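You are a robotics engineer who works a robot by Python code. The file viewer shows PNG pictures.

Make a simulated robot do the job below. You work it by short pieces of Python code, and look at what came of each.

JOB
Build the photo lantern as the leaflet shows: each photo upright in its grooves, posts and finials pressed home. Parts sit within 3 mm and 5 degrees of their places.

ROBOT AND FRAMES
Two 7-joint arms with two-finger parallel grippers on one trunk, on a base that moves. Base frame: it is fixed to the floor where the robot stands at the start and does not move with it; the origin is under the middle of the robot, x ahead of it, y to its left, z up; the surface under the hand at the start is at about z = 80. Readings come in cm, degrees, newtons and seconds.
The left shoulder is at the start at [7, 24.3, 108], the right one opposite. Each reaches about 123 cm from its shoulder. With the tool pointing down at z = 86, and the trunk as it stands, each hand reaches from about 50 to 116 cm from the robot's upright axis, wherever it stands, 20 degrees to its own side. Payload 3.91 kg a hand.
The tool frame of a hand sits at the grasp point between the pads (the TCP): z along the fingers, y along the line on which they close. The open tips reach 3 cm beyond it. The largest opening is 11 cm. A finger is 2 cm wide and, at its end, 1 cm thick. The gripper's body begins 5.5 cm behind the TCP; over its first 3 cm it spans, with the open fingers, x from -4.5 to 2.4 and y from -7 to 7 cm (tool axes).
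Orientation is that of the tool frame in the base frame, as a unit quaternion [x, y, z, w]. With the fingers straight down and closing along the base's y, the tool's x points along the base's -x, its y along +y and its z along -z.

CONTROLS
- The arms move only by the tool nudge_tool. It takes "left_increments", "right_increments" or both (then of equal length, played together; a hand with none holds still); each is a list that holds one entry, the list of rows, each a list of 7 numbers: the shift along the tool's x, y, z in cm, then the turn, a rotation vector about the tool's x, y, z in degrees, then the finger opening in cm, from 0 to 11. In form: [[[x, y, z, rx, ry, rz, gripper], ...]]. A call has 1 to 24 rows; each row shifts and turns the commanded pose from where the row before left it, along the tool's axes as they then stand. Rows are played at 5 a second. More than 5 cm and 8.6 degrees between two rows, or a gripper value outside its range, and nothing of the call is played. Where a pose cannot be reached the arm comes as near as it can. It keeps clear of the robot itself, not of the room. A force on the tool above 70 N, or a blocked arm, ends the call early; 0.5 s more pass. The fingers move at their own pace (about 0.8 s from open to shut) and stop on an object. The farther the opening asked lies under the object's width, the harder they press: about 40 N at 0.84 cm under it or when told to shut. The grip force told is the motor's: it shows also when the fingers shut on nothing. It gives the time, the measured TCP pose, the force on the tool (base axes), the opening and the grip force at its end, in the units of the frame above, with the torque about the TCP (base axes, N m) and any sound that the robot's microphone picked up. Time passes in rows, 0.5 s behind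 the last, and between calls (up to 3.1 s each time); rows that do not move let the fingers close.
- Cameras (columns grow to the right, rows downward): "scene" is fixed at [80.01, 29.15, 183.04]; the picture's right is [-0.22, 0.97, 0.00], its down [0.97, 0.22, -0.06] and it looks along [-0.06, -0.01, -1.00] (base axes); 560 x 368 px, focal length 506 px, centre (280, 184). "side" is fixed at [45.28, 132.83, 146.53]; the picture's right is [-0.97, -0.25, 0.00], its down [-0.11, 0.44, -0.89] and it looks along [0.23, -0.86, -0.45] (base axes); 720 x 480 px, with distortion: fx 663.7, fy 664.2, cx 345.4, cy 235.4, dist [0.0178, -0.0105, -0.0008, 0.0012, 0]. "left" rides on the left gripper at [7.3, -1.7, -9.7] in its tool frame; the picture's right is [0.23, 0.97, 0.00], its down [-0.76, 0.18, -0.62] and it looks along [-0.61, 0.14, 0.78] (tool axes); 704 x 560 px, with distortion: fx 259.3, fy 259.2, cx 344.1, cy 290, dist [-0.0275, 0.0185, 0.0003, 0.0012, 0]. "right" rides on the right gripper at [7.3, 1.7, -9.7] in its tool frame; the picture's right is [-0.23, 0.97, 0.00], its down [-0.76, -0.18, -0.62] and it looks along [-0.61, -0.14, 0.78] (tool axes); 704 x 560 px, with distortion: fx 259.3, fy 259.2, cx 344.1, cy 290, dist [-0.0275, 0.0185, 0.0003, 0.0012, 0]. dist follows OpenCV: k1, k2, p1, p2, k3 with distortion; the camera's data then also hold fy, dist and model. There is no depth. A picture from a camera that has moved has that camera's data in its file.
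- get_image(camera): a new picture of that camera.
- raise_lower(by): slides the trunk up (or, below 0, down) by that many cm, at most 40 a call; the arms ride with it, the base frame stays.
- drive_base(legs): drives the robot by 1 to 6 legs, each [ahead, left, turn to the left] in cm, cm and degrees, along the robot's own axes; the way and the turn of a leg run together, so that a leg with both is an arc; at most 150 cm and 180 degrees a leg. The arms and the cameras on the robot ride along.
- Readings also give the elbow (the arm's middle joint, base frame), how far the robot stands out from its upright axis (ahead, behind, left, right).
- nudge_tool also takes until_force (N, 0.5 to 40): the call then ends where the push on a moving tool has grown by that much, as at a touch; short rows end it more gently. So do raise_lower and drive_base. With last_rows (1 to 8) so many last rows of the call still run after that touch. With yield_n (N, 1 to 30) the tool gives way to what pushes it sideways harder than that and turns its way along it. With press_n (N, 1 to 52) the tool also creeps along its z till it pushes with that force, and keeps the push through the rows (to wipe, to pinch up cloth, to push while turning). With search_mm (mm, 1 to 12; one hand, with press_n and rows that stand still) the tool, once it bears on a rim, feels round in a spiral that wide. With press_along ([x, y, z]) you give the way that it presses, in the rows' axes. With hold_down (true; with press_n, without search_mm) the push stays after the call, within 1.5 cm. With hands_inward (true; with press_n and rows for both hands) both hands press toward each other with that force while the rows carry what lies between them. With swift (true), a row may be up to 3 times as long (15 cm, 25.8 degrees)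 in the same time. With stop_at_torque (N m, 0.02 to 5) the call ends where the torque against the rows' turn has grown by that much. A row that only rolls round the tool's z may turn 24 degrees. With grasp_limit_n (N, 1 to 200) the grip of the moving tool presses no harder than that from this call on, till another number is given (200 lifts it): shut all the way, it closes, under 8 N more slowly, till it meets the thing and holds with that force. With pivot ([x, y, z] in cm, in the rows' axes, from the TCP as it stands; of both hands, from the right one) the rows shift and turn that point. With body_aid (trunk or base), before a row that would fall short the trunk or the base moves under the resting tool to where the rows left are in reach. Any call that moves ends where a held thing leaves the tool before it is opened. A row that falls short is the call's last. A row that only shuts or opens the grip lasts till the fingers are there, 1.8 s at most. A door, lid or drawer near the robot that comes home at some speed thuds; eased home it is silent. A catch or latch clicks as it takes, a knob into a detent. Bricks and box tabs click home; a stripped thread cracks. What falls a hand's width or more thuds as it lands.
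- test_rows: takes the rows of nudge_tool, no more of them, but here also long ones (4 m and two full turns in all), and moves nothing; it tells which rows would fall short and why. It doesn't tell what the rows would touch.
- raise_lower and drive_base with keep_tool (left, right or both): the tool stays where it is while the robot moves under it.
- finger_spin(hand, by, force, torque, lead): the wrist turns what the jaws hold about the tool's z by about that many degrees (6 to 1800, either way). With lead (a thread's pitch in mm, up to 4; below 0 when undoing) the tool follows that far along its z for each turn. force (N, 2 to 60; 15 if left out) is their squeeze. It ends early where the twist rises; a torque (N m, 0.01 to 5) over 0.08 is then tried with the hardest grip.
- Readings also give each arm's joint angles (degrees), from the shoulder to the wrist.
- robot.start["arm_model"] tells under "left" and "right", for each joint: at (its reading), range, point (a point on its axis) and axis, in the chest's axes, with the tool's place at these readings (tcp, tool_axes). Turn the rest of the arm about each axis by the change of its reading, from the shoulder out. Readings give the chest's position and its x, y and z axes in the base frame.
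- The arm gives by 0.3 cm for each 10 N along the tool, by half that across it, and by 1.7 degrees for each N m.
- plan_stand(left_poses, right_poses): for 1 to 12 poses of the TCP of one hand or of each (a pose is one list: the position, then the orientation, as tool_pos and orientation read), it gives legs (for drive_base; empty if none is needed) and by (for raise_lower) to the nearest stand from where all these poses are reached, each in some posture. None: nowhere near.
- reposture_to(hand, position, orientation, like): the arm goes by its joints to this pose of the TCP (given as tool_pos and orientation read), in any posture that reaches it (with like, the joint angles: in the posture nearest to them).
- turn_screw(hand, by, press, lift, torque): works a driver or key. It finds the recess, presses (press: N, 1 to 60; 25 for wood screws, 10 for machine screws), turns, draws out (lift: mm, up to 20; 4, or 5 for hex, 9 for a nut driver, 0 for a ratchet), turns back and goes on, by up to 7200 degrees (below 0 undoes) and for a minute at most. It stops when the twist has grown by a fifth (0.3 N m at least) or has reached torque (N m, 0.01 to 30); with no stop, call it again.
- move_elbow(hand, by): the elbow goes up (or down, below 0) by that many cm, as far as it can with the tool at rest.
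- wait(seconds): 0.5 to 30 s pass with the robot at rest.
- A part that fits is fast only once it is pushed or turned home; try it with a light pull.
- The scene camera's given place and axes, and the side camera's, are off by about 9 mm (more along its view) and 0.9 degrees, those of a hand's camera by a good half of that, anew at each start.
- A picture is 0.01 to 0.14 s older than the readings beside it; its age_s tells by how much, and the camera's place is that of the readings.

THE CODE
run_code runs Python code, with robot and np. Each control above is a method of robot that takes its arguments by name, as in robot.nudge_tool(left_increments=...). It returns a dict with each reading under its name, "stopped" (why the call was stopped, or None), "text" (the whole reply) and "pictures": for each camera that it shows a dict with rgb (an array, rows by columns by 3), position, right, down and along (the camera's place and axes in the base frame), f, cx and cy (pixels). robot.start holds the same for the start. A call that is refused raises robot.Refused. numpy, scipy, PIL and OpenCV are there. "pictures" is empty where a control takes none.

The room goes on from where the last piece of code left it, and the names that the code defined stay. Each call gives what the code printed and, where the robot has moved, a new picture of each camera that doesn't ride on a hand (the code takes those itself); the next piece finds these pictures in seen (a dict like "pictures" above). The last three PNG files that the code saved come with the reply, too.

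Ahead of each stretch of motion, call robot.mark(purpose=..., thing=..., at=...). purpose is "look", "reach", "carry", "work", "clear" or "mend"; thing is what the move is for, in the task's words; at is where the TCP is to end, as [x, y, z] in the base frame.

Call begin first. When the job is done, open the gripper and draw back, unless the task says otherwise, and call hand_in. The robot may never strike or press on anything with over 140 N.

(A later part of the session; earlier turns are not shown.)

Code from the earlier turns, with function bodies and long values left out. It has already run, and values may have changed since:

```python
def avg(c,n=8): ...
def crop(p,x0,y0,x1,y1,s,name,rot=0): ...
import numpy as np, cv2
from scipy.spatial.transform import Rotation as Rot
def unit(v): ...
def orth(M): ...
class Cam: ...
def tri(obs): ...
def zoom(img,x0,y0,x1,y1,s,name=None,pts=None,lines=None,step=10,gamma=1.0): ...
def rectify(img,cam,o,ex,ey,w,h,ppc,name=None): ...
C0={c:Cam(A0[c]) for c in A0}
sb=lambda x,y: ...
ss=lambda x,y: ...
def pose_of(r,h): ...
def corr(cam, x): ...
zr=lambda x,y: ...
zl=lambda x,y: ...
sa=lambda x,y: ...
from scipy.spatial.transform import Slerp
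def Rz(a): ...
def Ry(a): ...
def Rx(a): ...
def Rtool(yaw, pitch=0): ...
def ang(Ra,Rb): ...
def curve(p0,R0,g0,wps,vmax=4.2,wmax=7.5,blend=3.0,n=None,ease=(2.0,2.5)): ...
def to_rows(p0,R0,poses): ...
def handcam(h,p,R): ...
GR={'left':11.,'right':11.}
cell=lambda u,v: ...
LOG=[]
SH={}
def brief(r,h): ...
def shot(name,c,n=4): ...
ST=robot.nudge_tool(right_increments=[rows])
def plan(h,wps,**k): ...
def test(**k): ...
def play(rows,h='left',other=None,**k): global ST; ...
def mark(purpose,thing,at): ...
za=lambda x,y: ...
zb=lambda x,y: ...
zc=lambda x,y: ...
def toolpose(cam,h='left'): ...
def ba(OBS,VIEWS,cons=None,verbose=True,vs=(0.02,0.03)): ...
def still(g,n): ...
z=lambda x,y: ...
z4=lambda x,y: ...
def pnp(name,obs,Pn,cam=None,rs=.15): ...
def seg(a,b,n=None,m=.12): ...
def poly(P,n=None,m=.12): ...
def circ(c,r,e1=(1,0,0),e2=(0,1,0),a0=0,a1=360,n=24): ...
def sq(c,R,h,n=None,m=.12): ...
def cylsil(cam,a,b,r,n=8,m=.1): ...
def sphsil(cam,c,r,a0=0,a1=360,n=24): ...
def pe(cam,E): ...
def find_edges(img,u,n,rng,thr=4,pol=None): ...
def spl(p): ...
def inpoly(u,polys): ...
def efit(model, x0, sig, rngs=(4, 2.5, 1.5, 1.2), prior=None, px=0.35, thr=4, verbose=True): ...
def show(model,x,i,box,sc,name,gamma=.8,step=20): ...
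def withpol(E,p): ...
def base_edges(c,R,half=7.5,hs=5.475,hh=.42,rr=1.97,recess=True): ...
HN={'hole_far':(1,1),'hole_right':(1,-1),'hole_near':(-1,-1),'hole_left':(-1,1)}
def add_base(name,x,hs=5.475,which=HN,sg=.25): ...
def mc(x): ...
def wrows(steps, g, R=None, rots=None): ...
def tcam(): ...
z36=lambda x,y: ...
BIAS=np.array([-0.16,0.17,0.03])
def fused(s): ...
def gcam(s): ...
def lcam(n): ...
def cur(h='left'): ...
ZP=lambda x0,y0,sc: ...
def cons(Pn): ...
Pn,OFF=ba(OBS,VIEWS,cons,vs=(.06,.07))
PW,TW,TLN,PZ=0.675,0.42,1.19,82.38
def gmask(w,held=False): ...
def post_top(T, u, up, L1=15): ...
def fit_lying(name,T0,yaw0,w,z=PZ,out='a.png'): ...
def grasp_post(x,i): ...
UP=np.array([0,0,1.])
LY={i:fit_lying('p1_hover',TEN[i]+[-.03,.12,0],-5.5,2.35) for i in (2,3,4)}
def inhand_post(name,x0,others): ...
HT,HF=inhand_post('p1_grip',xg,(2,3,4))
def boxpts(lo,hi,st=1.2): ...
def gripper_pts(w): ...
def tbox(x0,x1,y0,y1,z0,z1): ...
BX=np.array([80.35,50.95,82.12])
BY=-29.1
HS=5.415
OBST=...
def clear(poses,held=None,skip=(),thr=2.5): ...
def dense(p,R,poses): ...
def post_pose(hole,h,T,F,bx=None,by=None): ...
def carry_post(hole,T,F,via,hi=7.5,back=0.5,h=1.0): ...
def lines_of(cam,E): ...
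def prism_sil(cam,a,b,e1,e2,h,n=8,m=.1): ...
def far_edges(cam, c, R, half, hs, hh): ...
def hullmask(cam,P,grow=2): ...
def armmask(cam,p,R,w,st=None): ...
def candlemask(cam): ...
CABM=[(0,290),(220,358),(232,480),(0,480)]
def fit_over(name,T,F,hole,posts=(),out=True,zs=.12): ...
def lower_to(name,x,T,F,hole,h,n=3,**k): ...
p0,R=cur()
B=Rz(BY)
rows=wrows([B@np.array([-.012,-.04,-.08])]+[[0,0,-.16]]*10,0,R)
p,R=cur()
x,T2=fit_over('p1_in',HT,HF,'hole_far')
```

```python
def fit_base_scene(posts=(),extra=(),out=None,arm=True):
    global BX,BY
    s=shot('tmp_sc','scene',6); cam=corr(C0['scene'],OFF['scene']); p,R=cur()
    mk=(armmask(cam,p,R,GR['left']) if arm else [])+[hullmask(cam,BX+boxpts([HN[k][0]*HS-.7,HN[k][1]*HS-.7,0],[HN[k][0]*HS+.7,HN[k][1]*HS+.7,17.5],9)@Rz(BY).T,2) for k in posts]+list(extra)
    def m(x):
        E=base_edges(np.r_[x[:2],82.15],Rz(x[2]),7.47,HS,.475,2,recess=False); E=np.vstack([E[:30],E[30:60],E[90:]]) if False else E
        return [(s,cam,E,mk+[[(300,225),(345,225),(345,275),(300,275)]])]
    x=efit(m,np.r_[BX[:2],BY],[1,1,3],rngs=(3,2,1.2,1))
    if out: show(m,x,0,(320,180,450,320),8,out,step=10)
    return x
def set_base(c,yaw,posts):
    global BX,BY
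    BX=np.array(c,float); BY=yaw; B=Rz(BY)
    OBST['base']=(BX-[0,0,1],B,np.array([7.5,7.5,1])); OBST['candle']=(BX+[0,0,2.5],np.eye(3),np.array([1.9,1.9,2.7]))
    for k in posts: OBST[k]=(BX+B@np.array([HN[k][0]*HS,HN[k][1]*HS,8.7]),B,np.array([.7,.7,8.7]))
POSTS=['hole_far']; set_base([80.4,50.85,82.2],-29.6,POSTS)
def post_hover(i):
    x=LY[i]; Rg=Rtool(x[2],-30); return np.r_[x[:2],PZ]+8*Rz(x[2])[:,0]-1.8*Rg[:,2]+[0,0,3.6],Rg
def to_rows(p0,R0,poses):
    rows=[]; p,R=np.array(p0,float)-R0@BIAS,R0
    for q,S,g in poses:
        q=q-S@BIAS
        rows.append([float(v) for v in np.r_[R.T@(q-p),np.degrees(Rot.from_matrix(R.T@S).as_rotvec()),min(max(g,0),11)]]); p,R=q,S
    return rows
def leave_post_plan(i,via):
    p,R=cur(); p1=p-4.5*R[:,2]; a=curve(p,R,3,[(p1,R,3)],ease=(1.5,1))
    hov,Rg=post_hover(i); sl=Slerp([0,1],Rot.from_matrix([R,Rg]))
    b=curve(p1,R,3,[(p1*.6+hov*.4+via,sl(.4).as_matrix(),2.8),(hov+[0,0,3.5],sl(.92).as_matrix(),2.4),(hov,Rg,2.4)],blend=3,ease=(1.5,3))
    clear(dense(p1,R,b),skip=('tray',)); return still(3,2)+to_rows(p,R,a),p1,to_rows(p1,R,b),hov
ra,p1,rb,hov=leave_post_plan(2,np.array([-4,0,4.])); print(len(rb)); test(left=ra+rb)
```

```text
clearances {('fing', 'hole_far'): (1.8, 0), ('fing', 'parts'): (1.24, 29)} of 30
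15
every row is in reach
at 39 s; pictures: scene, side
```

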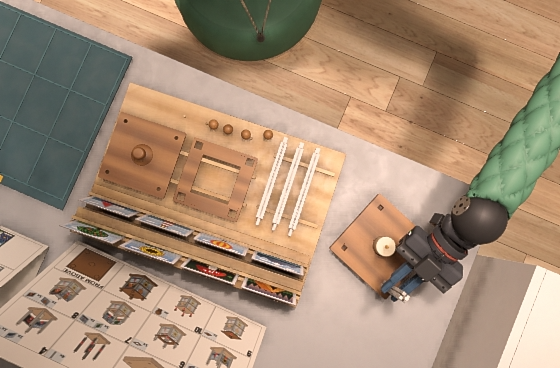

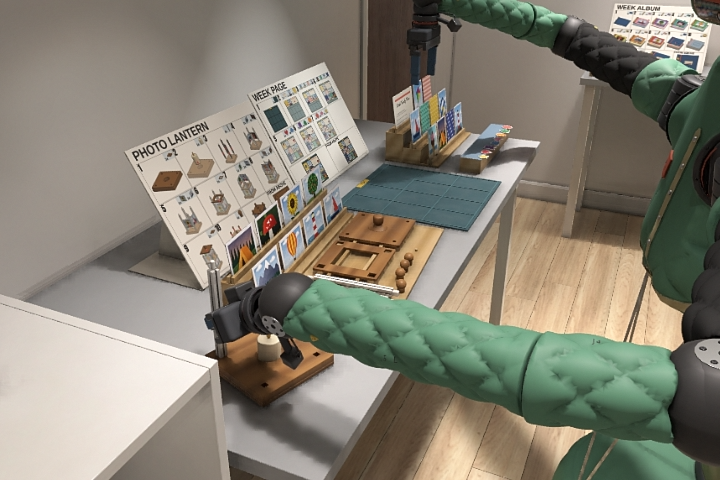

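```python
mark('clear','post',p1); play(ra)
mark('reach','post',hov); play(rb); print(cur()[0]-hov)
s=shot('p2_hover','left'); x=fit_lying('p2_hover',LY[2],LY[2][2],2.4); print(LY[2])
xs=fit_base_scene(POSTS,out='b.png')
```

```text
left [82.83, 55.48, 92.21] [0.219, 0.838, -0.125, 0.484] F [0.2, 0.2, -0.4] T [0.04, -0.01, -0.03] w 3.04 ff 0.1 J [82.2, 80.3, -86.7, 100.4, 105.0, -26.9, -20.2] elb [20.05, 76.72, 105.94] stop None t 40.8
["left joints allow a turn about the tool's z of: [150.0, -190.0]", 'stops so far: 1, the hardest at 76 N']
left [72.77, 33.12, 87.61] [0.044, 0.965, 0.011, -0.258] F [-1.0, -0.4, 0.6] T [0.01, 0.0, 0.0] w 2.51 ff 0.1 J [94.5, 51.9, -98.5, 96.6, 111.3, -107.4, 41.3] elb [43.27, 64.48, 109.09] stop None t 44.8
["left joints allow a turn about the tool's z of: [210.0, -140.0]", 'stops so far: 1, the hardest at 76 N']
[0.044 0.03  0.035]
fit [(74, 0.12)] x [64.013 34.155 -5.46 ] sd [0.006 0.005 0.043]
[64.001 34.156 -5.58 ]
fit [(82, 0.13)] x [ 80.188  50.717 -29.173] sd [0.013 0.012 0.139]
at 45 s; pictures: scene, side, a.png, b.png
```

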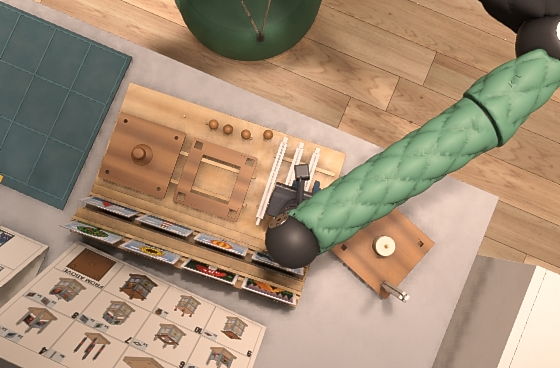

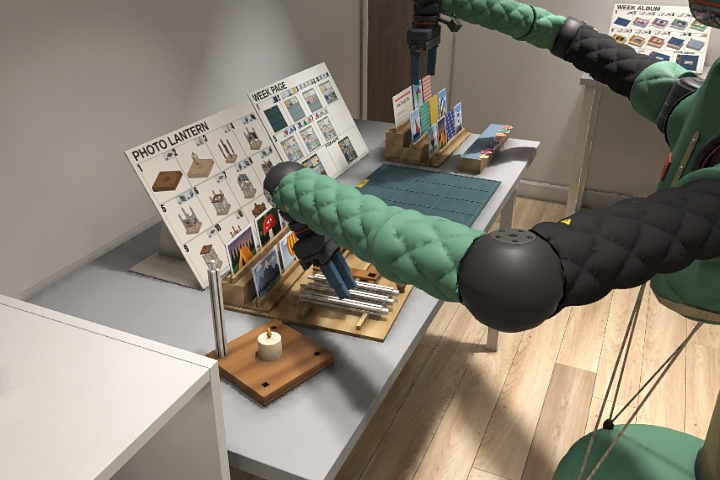

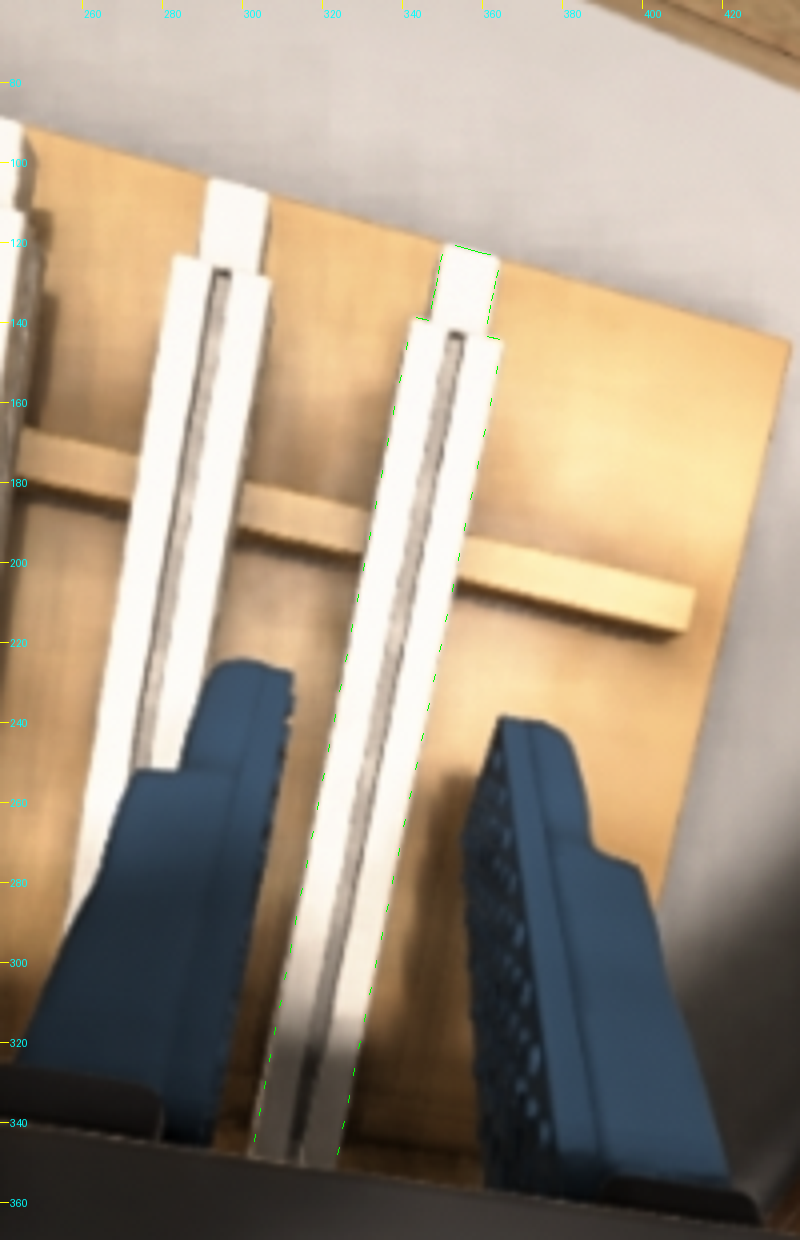

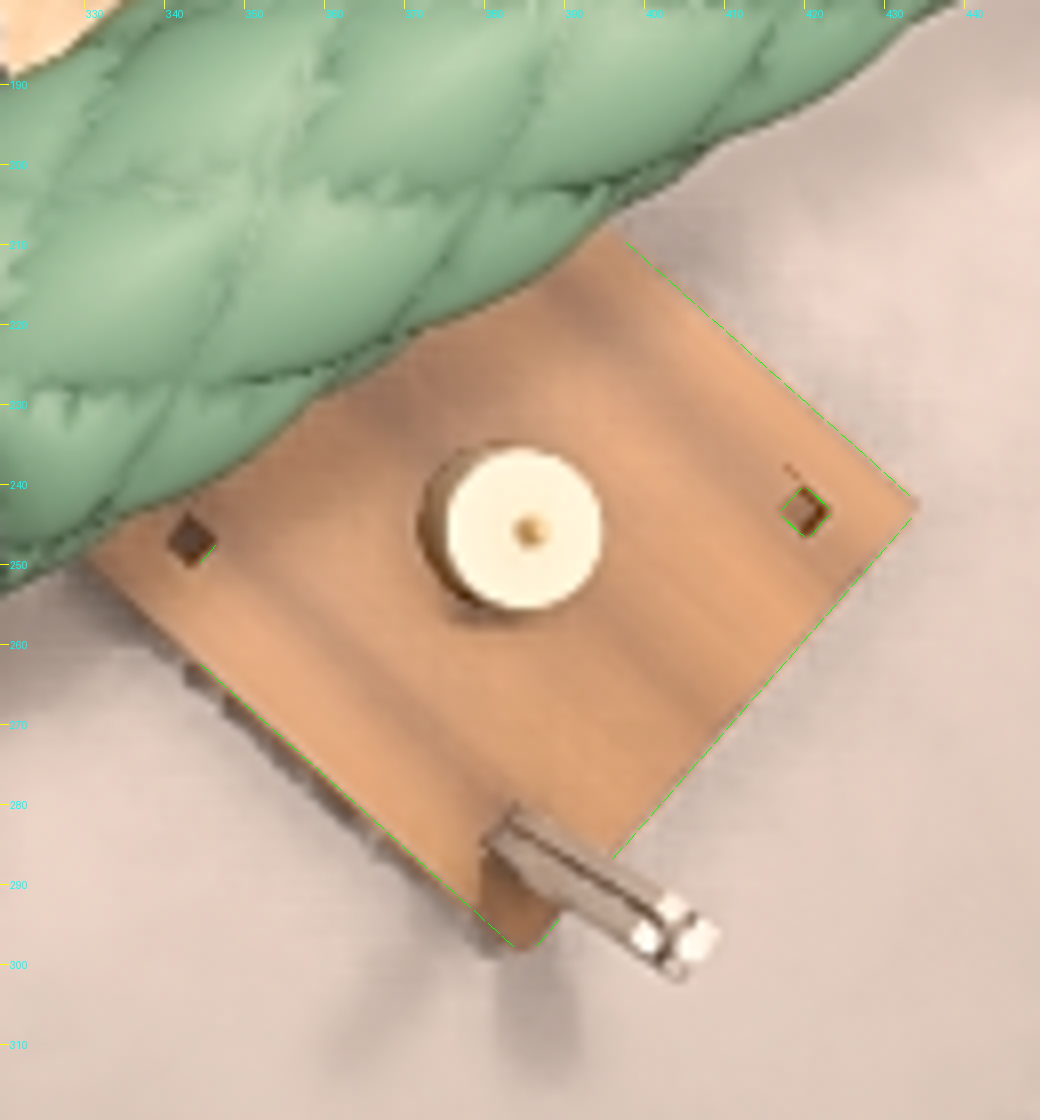

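```python
set_base([xs[0]+.17,xs[1]+.1,82.2],xs[2],POSTS)
grasp_post(x,2); HT,HF=inhand_post('p2_grip',x,(3,4))
rows,q,S=carry_post('hole_right',HT,HF,np.array([-3,0,9.]),hi=4,back=1.5,h=.7); print(len(rows),q); test(left=rows)
```

```text
move [-0.03  -0.012 -3.635]
left [72.9, 33.01, 83.93] [0.047, 0.964, 0.013, -0.26] F [1.4, 0.7, -0.8] T [-0.05, 0.01, 0.02] w 1.32 ff 40.0 J [92.0, 51.6, -98.9, 96.2, 109.3, -105.6, 40.2] elb [43.63, 64.42, 107.74] stop None t 47.4
["left joints allow a turn about the tool's z of: [210.0, -140.0]", 'stops so far: 1, the hardest at 76 N']
[ 0.126 -0.071 -0.015] 0.2362804554709708
fit [(129, 0.22)] x [-0.097  0.131 -0.047] sd [0.007 0.004 0.011]
fit [(48, 0.18)] x [64.095 34.084 -5.446] sd [0.005 0.005 0.054]
tenon in tool [ 6.978 -0.025  5.792] u [-0.864  0.003 -0.503] up [ 0.503  0.    -0.864]
clearances {('fing', 'parts'): (-1.57, 0), ('held', 'parts'): (-0.73, 0), ('held', 'base'): (0.7, 31)} of 32
16 [81.141 44.181 91.844]
every row is in reach
at 47 s; pictures: scene, side, b.png
```

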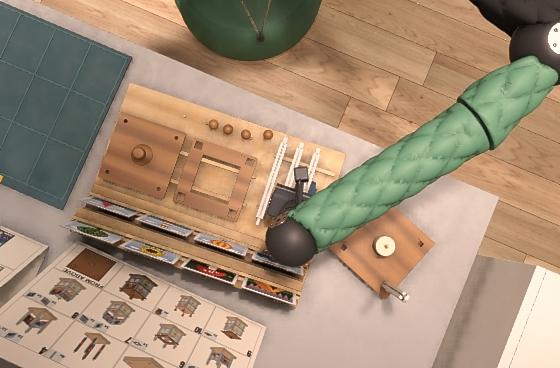

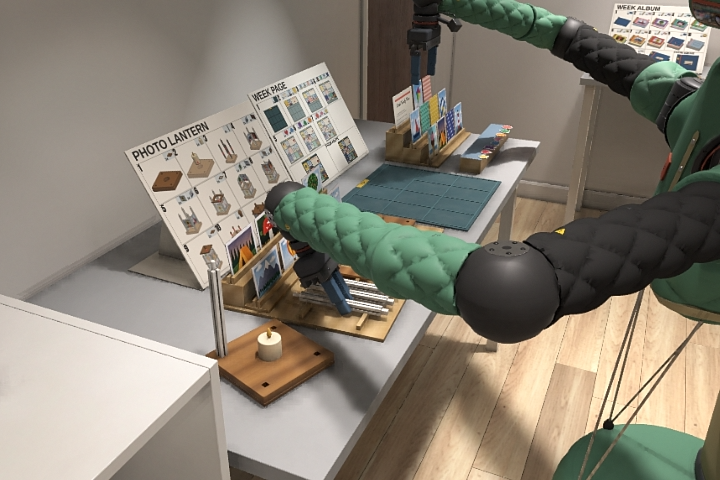

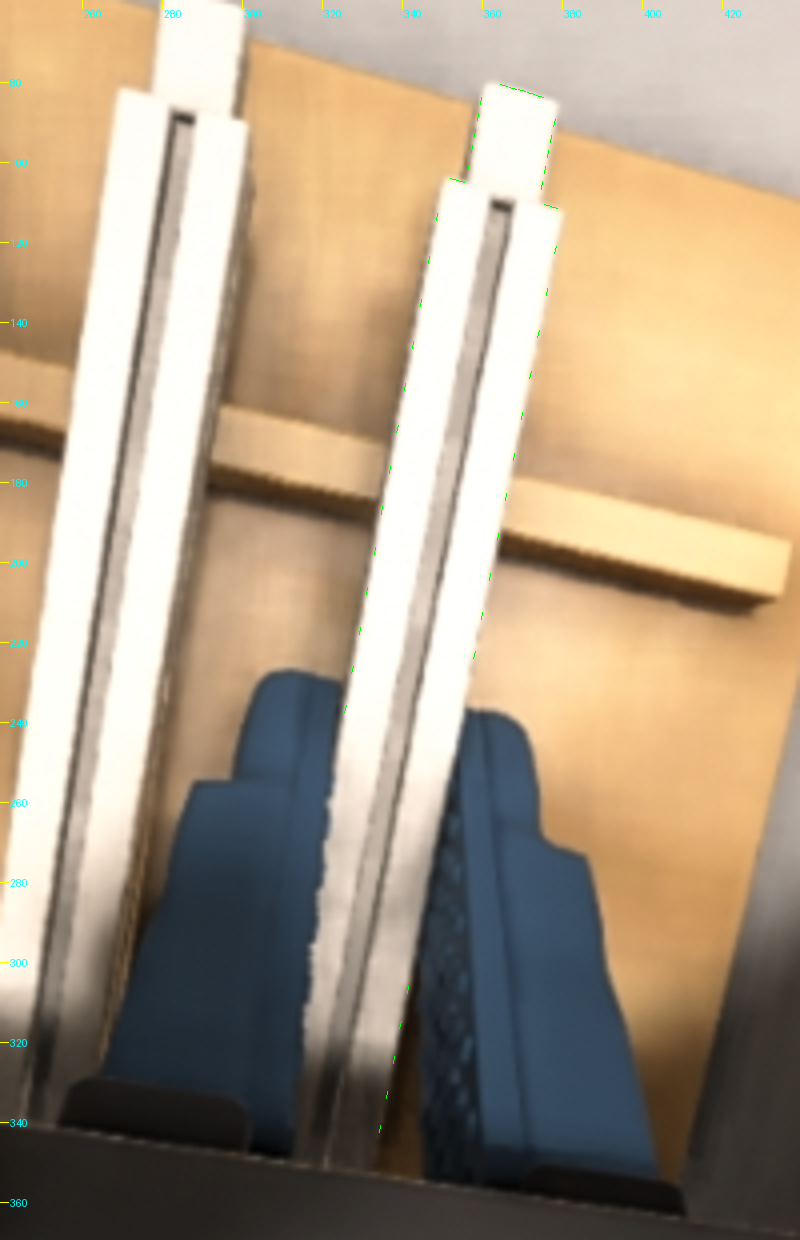

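```python
mark('carry','post',q); play(rows); shot('p2_over','left'); print(cur()[0]-q)
x,T2=fit_over('p2_over',HT,HF,'hole_right',POSTS)
zoom(SH['p2_over'],0,0,704,400,2,'c.png',step=50)
```

```text
left [80.92, 44.09, 91.64] [0.219, 0.839, -0.126, 0.482] F [-0.9, 1.3, 0.1] T [-0.01, 0.03, 0.01] w 1.32 ff 40.0 J [81.7, 77.5, -87.5, 110.7, 77.8, -25.6, 9.6] elb [22.08, 76.11, 105.58] stop None t 51.7
["left joints allow a turn about the tool's z of: [180.0, -160.0]", 'stops so far: 1, the hardest at 76 N']
[-0.036  0.099 -0.165]
fit [(35, 0.12), (23, 0.39), (125, 0.1), (24, 0.24)] x [ 80.302  50.685  82.301 -29.287   0.217  -0.286   0.03    0.009   0.004   0.012] sd [0.017 0.011 0.01  0.076 0.037 0.08  0.064 0.014 0.006 0.021]
hole - tenon, base axes [ 0.101 -0.194 -0.441] post axis [0.002 0.003 1.   ]
at 52 s; pictures: scene, side, a.png, b.png, c.png
```

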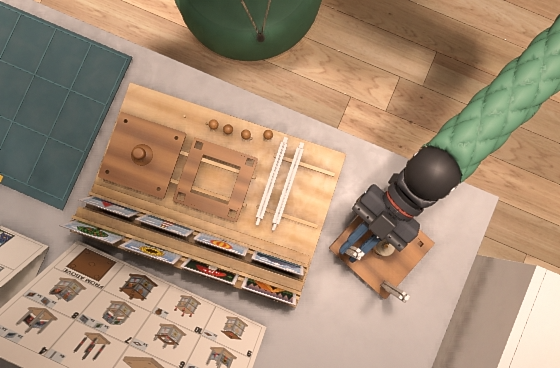

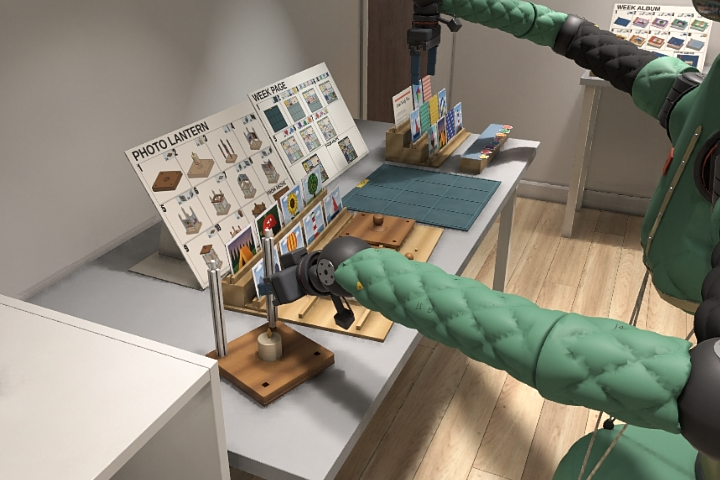

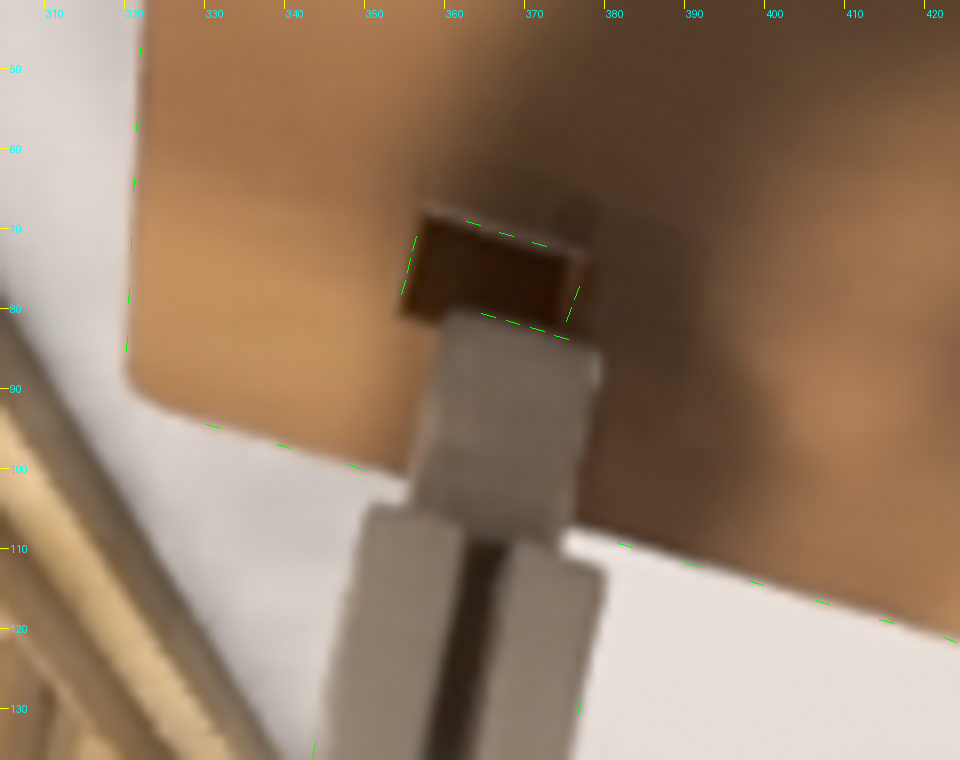

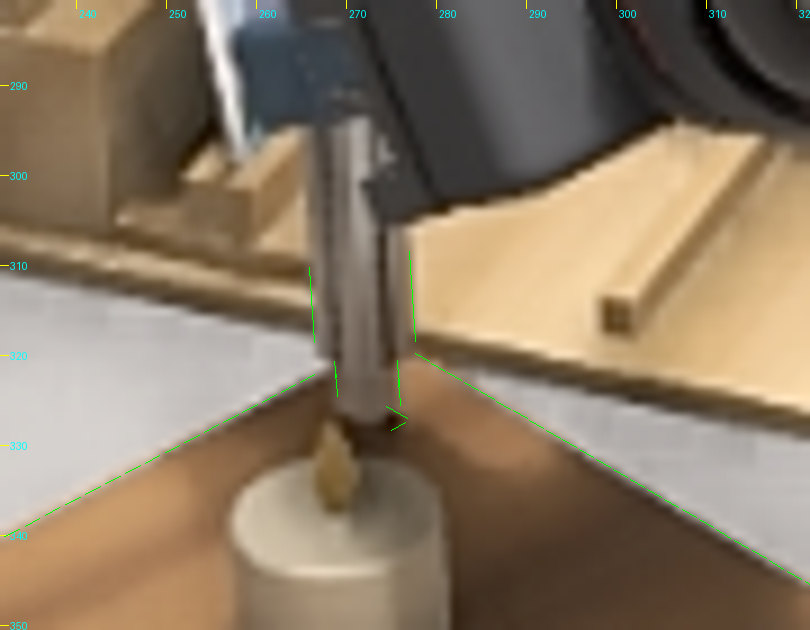

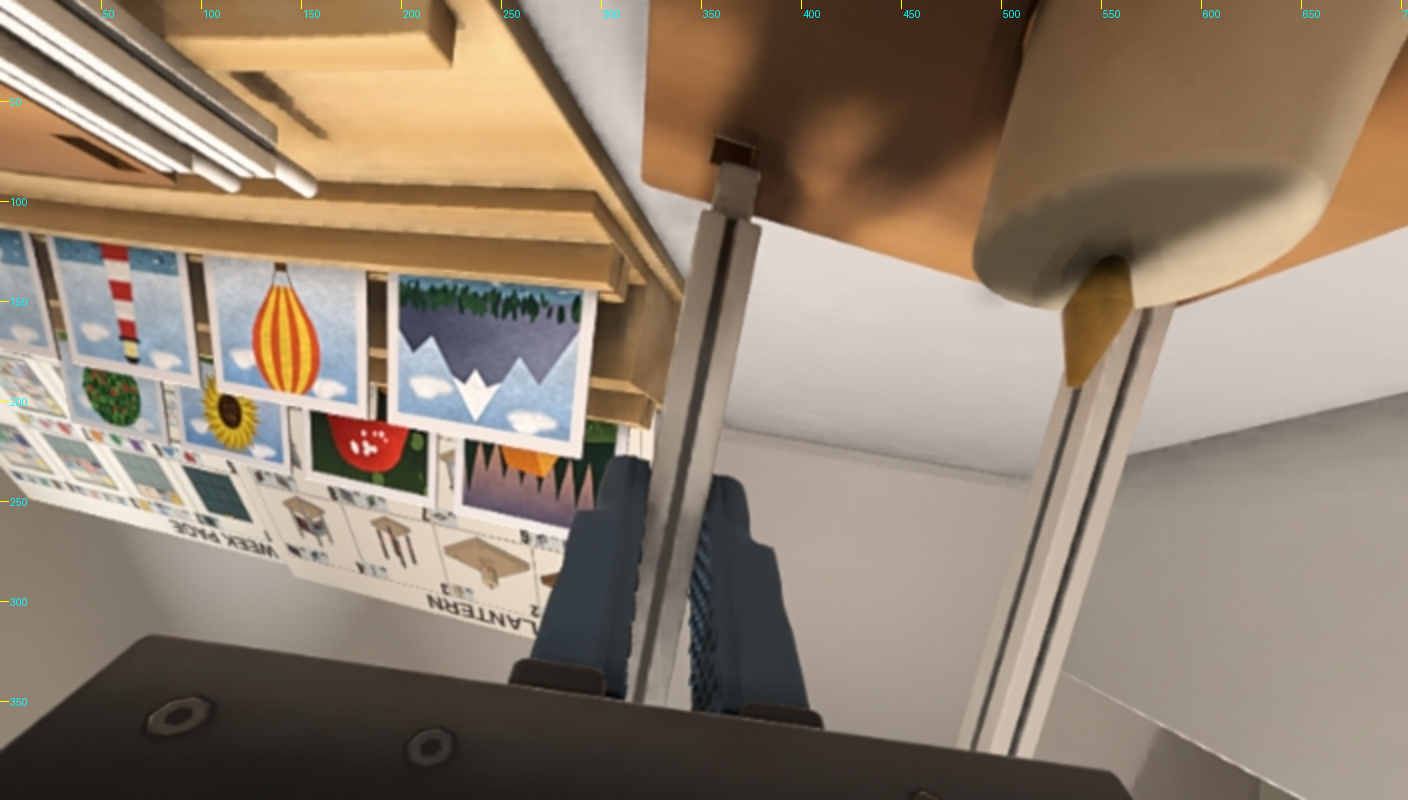

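```python
def offs(name,x,T,hole):
    p,R=fused(SH[name]); return x[:3]+Rz(x[3])@np.array([HN[hole][0]*HS,HN[hole][1]*HS,0])-(p+R@T)
def push_post(name,x,T,hole,i):
    d=offs(name,x,T,hole); p0,R=fused(SH[name]); mark('work','post',p0+d+[0,0,-1.2])
    n=int(np.ceil((-d[2]+1.2+.35)/.16))
    play(wrows([[d[0],d[1],-.05]]+[[0,0,-.16]]*n,0,R),until_force=6); print(cur()[0]-p0)
    shot(f'p{i}_in','left'); return fit_over(f'p{i}_in',HT,HF,hole,POSTS)
lower_to('p2_over',x,T2,HF,'hole_right',.25,n=2)
shot('p2_over2','left'); x,T2=fit_over('p2_over2',HT,HF,'hole_right',POSTS)
if np.linalg.norm(offs('p2_over2',x,T2,'hole_right')[:2])<.1: x,T2=push_post('p2_over2',x,T2,'hole_right',2)
```

```text
left [80.93, 43.88, 91.44] [0.218, 0.838, -0.123, 0.486] F [0.7, 0.6, 0.1] T [0.0, 0.01, 0.02] w 1.32 ff 39.3 J [81.4, 77.4, -87.5, 110.8, 76.6, -25.1, 10.4] elb [22.12, 76.13, 105.81] stop None t 52.4
["left joints allow a turn about the tool's z of: [180.0, -160.0]", 'stops so far: 1, the hardest at 76 N']
cmd [-0.025 -0.242 -0.192] got [-0.011 -0.271 -0.216]
fit [(34, 0.1), (24, 0.33), (124, 0.1), (26, 0.2)] x [ 80.306  50.682  82.184 -29.26    0.222  -0.288  -0.086   0.012   0.006   0.017] sd [0.03  0.022 0.02  0.08  0.042 0.082 0.066 0.015 0.005 0.023]
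hole - tenon, base axes [-0.069  0.001 -0.356] post axis [-0.006  0.002  1.   ]
left [80.88, 43.94, 89.94] [0.219, 0.839, -0.123, 0.483] F [0.7, 1.1, -1.3] T [-0.16, 0.09, -0.01] w 1.32 ff 39.8 J [80.3, 77.3, -87.6, 110.6, 75.6, -24.3, 10.7] elb [22.3, 76.33, 105.6] stop stopped in row 13 (left hand): the force on the tool changed by as much as was asked; the commanded pose now lies on the row's line, as far along as the tool got t 55.4
["left joints allow a turn about the tool's z of: [180.0, -160.0]", 'heard: snap', 'stops so far: 1, the hardest at 76 N', "stopped in row 13 (left hand): the force on the tool changed by as much as was asked; the commanded pose now lies on the row's line, as far along as the tool got"]
[-0.058  0.064 -1.448]
fit [(31, 0.08), (20, 0.33), (122, 0.1), (17, 0.18)] x [ 80.226  50.764  82.263 -29.347   0.205  -0.255   0.004  -0.      0.002   0.026] sd [0.02  0.013 0.009 0.072 0.038 0.08  0.064 0.03  0.005 0.023]
hole - tenon, base axes [-0.043 -0.006  1.192] post axis [-0.001 -0.002  1.   ]
at 55 s; pictures: scene, side, a.png, b.png
```

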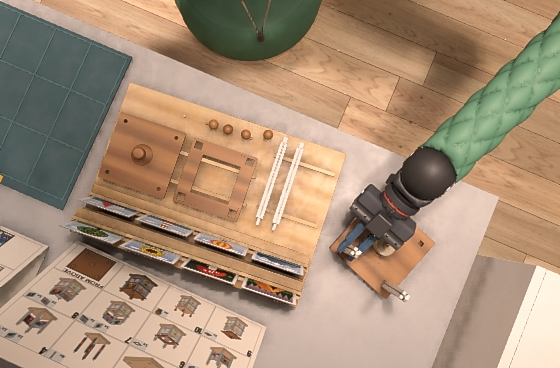

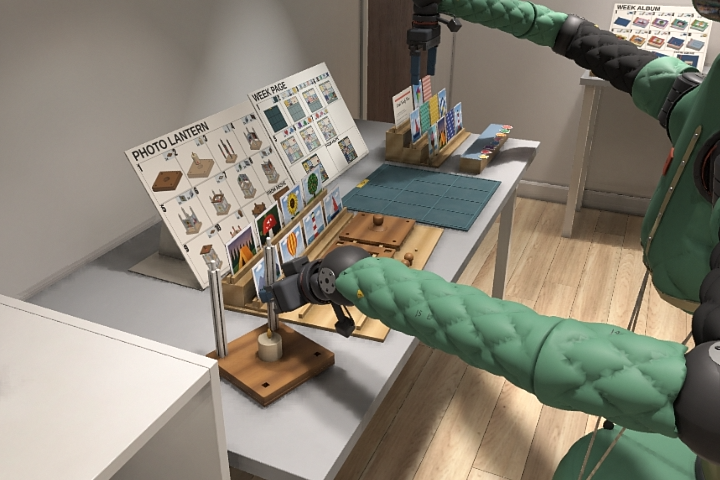

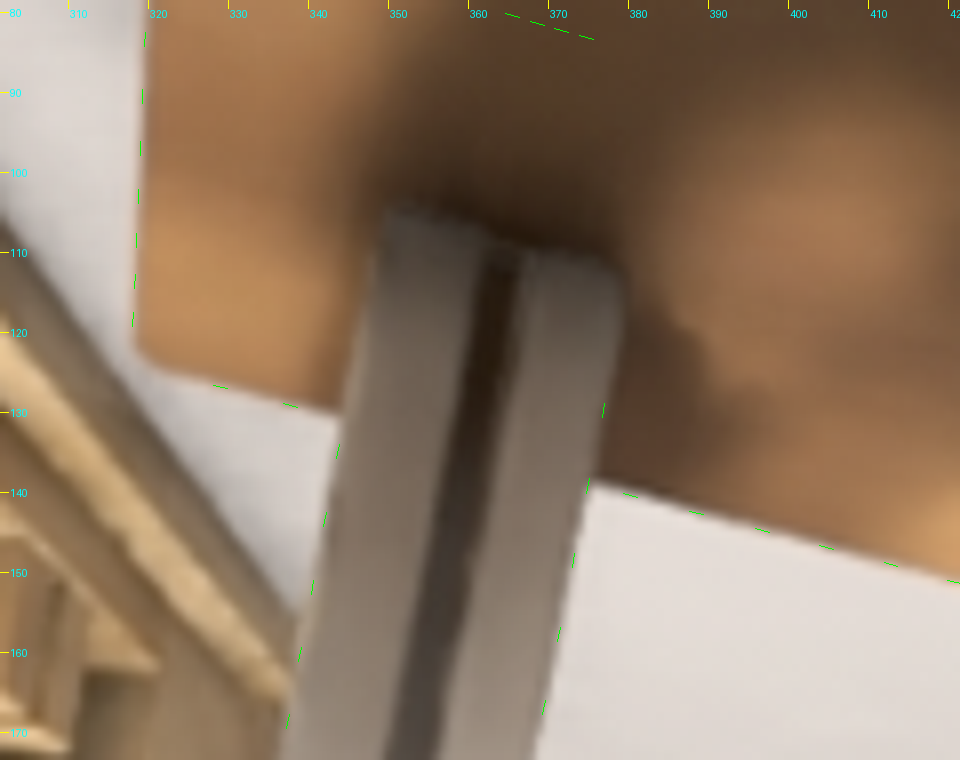

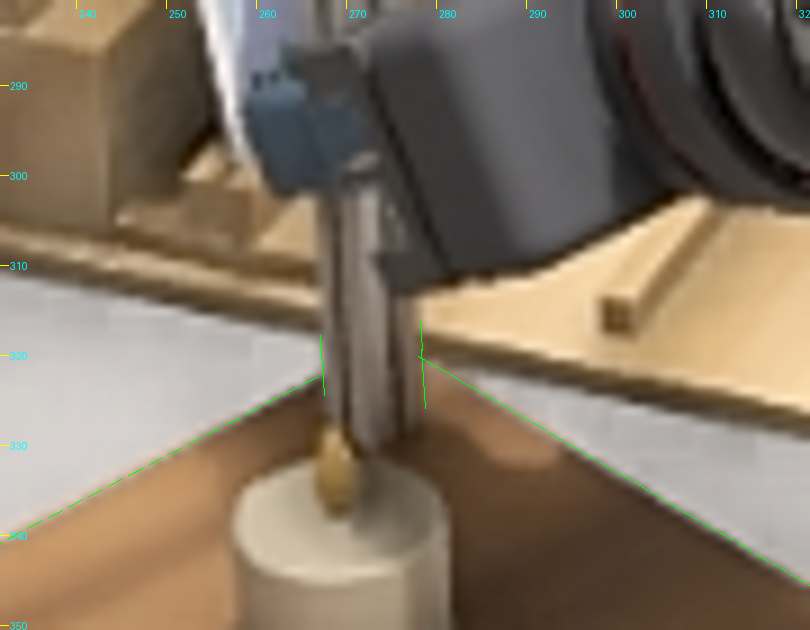

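```python
for r in LOG[-8:]:
    p,R=pose_of(r,'left'); w=p-19*R[:,2]; e=np.array(r['left_elbow']); sh=np.array(r['chest position'])+[6.0,23.8,0]
    print(np.linalg.norm(e-w).round(1),np.linalg.norm(e-sh).round(1),(e[2]-(w[2]+sh[2])/2).round(1),end=' | ')
def elbow_of(p,R,dz=1.5):
    w=p-19*R[:,2]; sh=np.array(ST['chest position'])+[6.0,23.8,0]; a,b=54.,52.; D=np.linalg.norm(w-sh); ax=(w-sh)/D
    t=(a*a-b*b+D*D)/(2*D); r=np.sqrt(max(a*a-t*t,0)); return sh+ax*t+unit(np.cross(UP,ax))*r+[0,0,dz],w
def clear(poses,held=None,skip=(),thr=2.5):
    best={}
    for k,(p,R,g) in enumerate(poses):
        G={a:(p+P@R.T,0) for a,P in gripper_pts(max(g,0) if held is None else held[1]).items()}
        if held is not None: G['held']=(p+held[0]@R.T,0)
        e,w=elbow_of(p,R); G['forearm']=(w+(e-w)*np.linspace(0,1,30)[:,None],np.linspace(5,7.5,30))
        for gn,(W,rad) in G.items():
            for on,(c,S,h) in OBST.items():
                if on in skip: continue
                q=np.abs((W-c)@S)-h; d=(np.linalg.norm(np.maximum(q,0),axis=1)+np.minimum(q.max(1),0)-rad).min()
                if d<best.get((gn,on),(thr+(1.5 if gn=='forearm' else 0),))[0]: best[(gn,on)]=(round(float(d),2),k)
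    print('clearances',best,'of',len(poses)); return best
POSTS=['hole_far','hole_right']; set_base([80.25,50.75,82.25],-29.3,POSTS)
ra,p1,rb,hov=leave_post_plan(3,np.array([-5,-1,3.])); print(len(rb))
```

```text
50.5 54.6 1.4 | 50.6 54.7 1.5 | 50.4 54.6 1.3 | 50.8 54.7 3.6 | 51.0 54.8 4.1 | 50.8 54.5 1.0 | 50.8 54.5 1.4 | 50.9 54.7 1.8 | clearances {('fing', 'hole_right'): (1.73, 0), ('fing', 'parts'): (1.24, 29)} of 30
15
at 55 s; pictures: none, as the robot has not moved
```

```python
mark('clear','post',p1); play(ra)
mark('reach','post',hov); play(rb); print(cur()[0]-hov)
s=shot('p3_hover','left'); x=fit_lying('p3_hover',LY[3],LY[3][2],2.4); print(LY[3])
if efit.T[0][2].sum()>60 and np.linalg.norm(x[:2]-LY[3][:2])<.3:
    grasp_post(x,3); HT,HF=inhand_post('p3_grip',x,(4,))
    rows,q,S=carry_post('hole_left',HT,HF,np.array([-5,0,10.]),hi=4,back=2,h=.7); print(len(rows),q); test(left=rows)
```

```text
left [77.43, 45.86, 92.48] [0.22, 0.837, -0.122, 0.486] F [0.0, -0.2, 0.2] T [0.01, 0.01, 0.02] w 3.03 ff 0.2 J [80.8, 81.9, -86.3, 114.2, 79.1, -25.4, 7.7] elb [17.96, 77.02, 106.42] stop None t 57.6
["left joints allow a turn about the tool's z of: [180.0, -160.0]", 'stops so far: 1, the hardest at 76 N']
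left [72.24, 29.78, 87.84] [0.047, 0.965, 0.013, -0.258] F [0.7, -0.3, 0.3] T [0.01, 0.01, 0.0] w 2.46 ff 0.1 J [92.7, 49.9, -97.6, 98.0, 111.0, -106.0, 44.1] elb [44.53, 63.01, 109.78] stop None t 62.0
["left joints allow a turn about the tool's z of: [210.0, -130.0]", 'stops so far: 1, the hardest at 76 N']
[-0.135  0.002  0.191]
fit [(73, 0.21)] x [63.721 30.671 -5.439] sd [0.007 0.006 0.045]
[63.676 30.77  -5.496]
move [ 0.18  -0.092 -3.791]
left [72.42, 29.69, 83.83] [0.043, 0.965, 0.012, -0.258] F [0.8, -0.6, 0.8] T [-0.05, 0.0, -0.01] w 1.29 ff 39.7 J [90.0, 49.4, -98.0, 97.0, 109.0, -103.9, 43.6] elb [45.18, 62.89, 107.97] stop None t 64.6
["left joints allow a turn about the tool's z of: [210.0, -130.0]", 'stops so far: 1, the hardest at 76 N']
[ 0.024  0.021 -0.11 ] 0.35424147333569883
fit [(59, 0.12)] x [-0.102  0.049 -0.117] sd [0.022 0.005 0.037]
fit [(48, 0.15)] x [63.753 30.649 -5.249] sd [0.005 0.004 0.054]
tenon in tool [7.032 0.008 5.597] u [-0.866 -0.003 -0.5  ] up [ 0.5    0.002 -0.866]
clearances {('fing', 'parts'): (-1.48, 0), ('held', 'parts'): (-0.66, 0), ('held', 'base'): (0.7, 31)} of 32
16 [77.022 58.784 91.838]
every row is in reach
at 65 s; pictures: scene, side, a.png, b.png
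```

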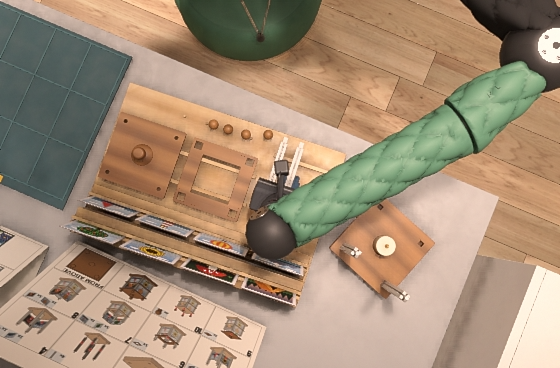

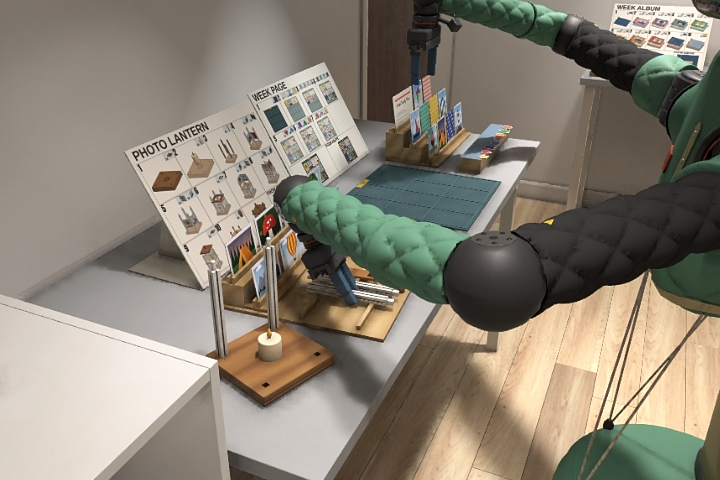

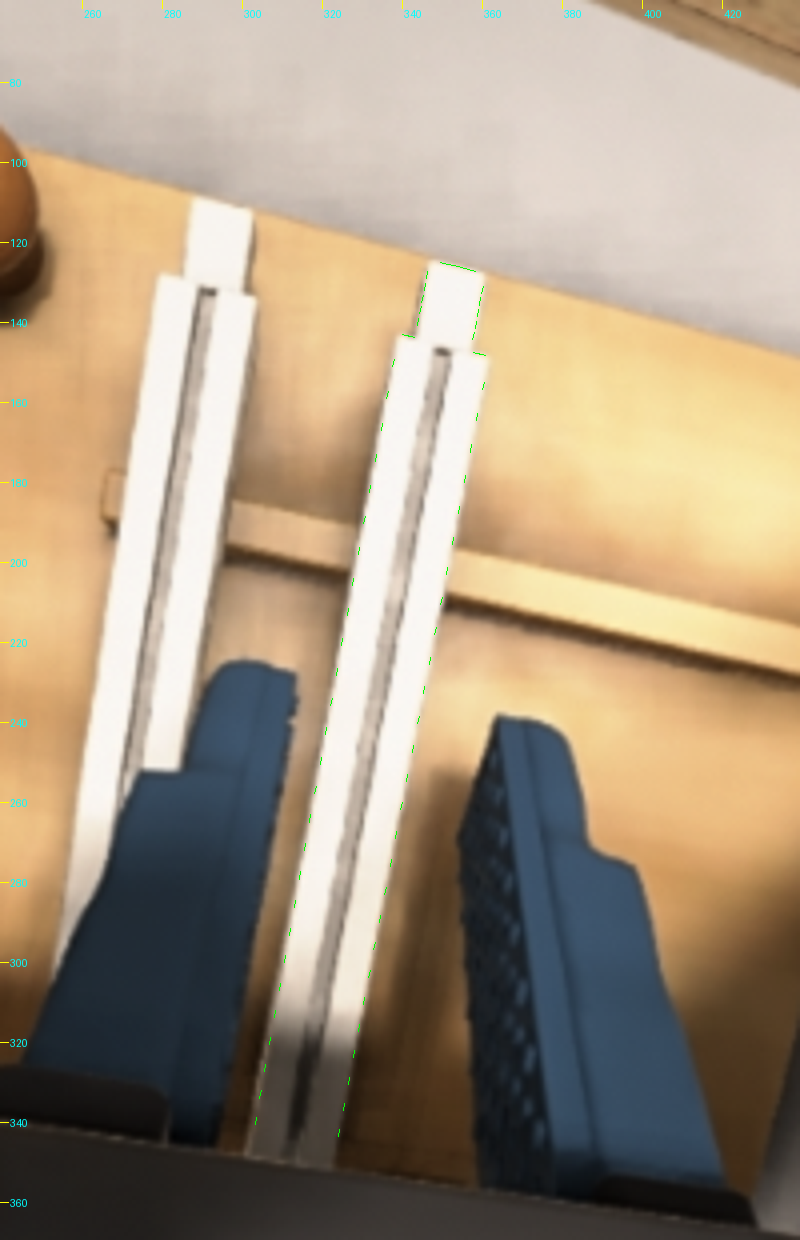

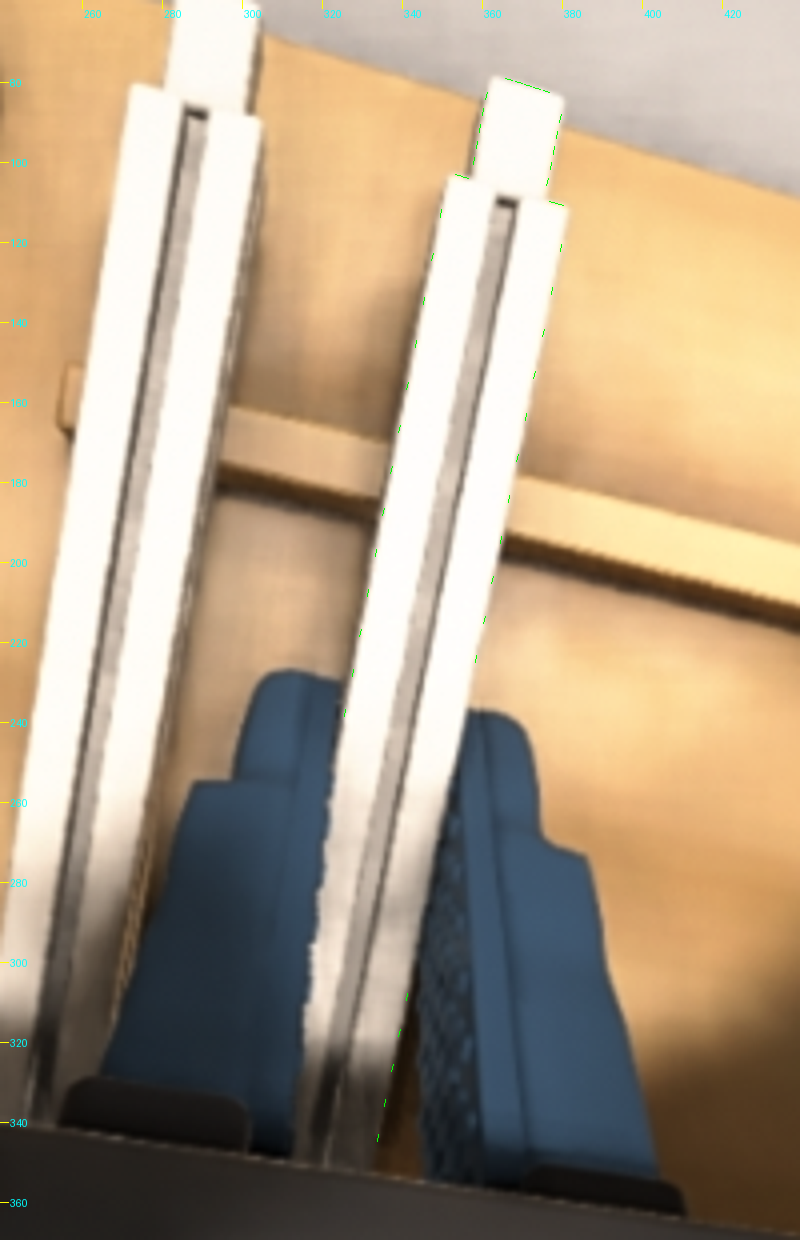

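```python
mark('carry','post',q); play(rows); shot('p3_over','left'); print(cur()[0]-q)
x,T2=fit_over('p3_over',HT,HF,'hole_left',POSTS)
zoom(SH['p3_over'],0,0,704,400,2,'c.png',step=50)
```

```text
left [77.01, 58.64, 91.6] [0.219, 0.839, -0.128, 0.481] F [-0.9, -0.2, -0.7] T [-0.01, 0.02, 0.02] w 1.29 ff 40.1 J [77.8, 86.7, -85.1, 104.2, 111.7, -25.5, -28.0] elb [13.62, 77.79, 107.87] stop None t 68.8
["left joints allow a turn about the tool's z of: [140.0, -200.0]", 'stops so far: 1, the hardest at 76 N']
[ 0.164 -0.014 -0.161]
fit [(68, 0.17), (24, 0.32), (58, 0.06), (18, 0.23)] x [ 80.137  50.711  82.234 -29.41    0.166  -0.408  -0.13    0.01   -0.008  -0.008] sd [0.009 0.006 0.006 0.072 0.063 0.135 0.117 0.013 0.005 0.02 ]
hole - tenon, base axes [-0.194 -0.117 -0.56 ] post axis [0.004 0.    1.   ]
at 69 s; pictures: scene, side, a.png, b.png, c.png
```

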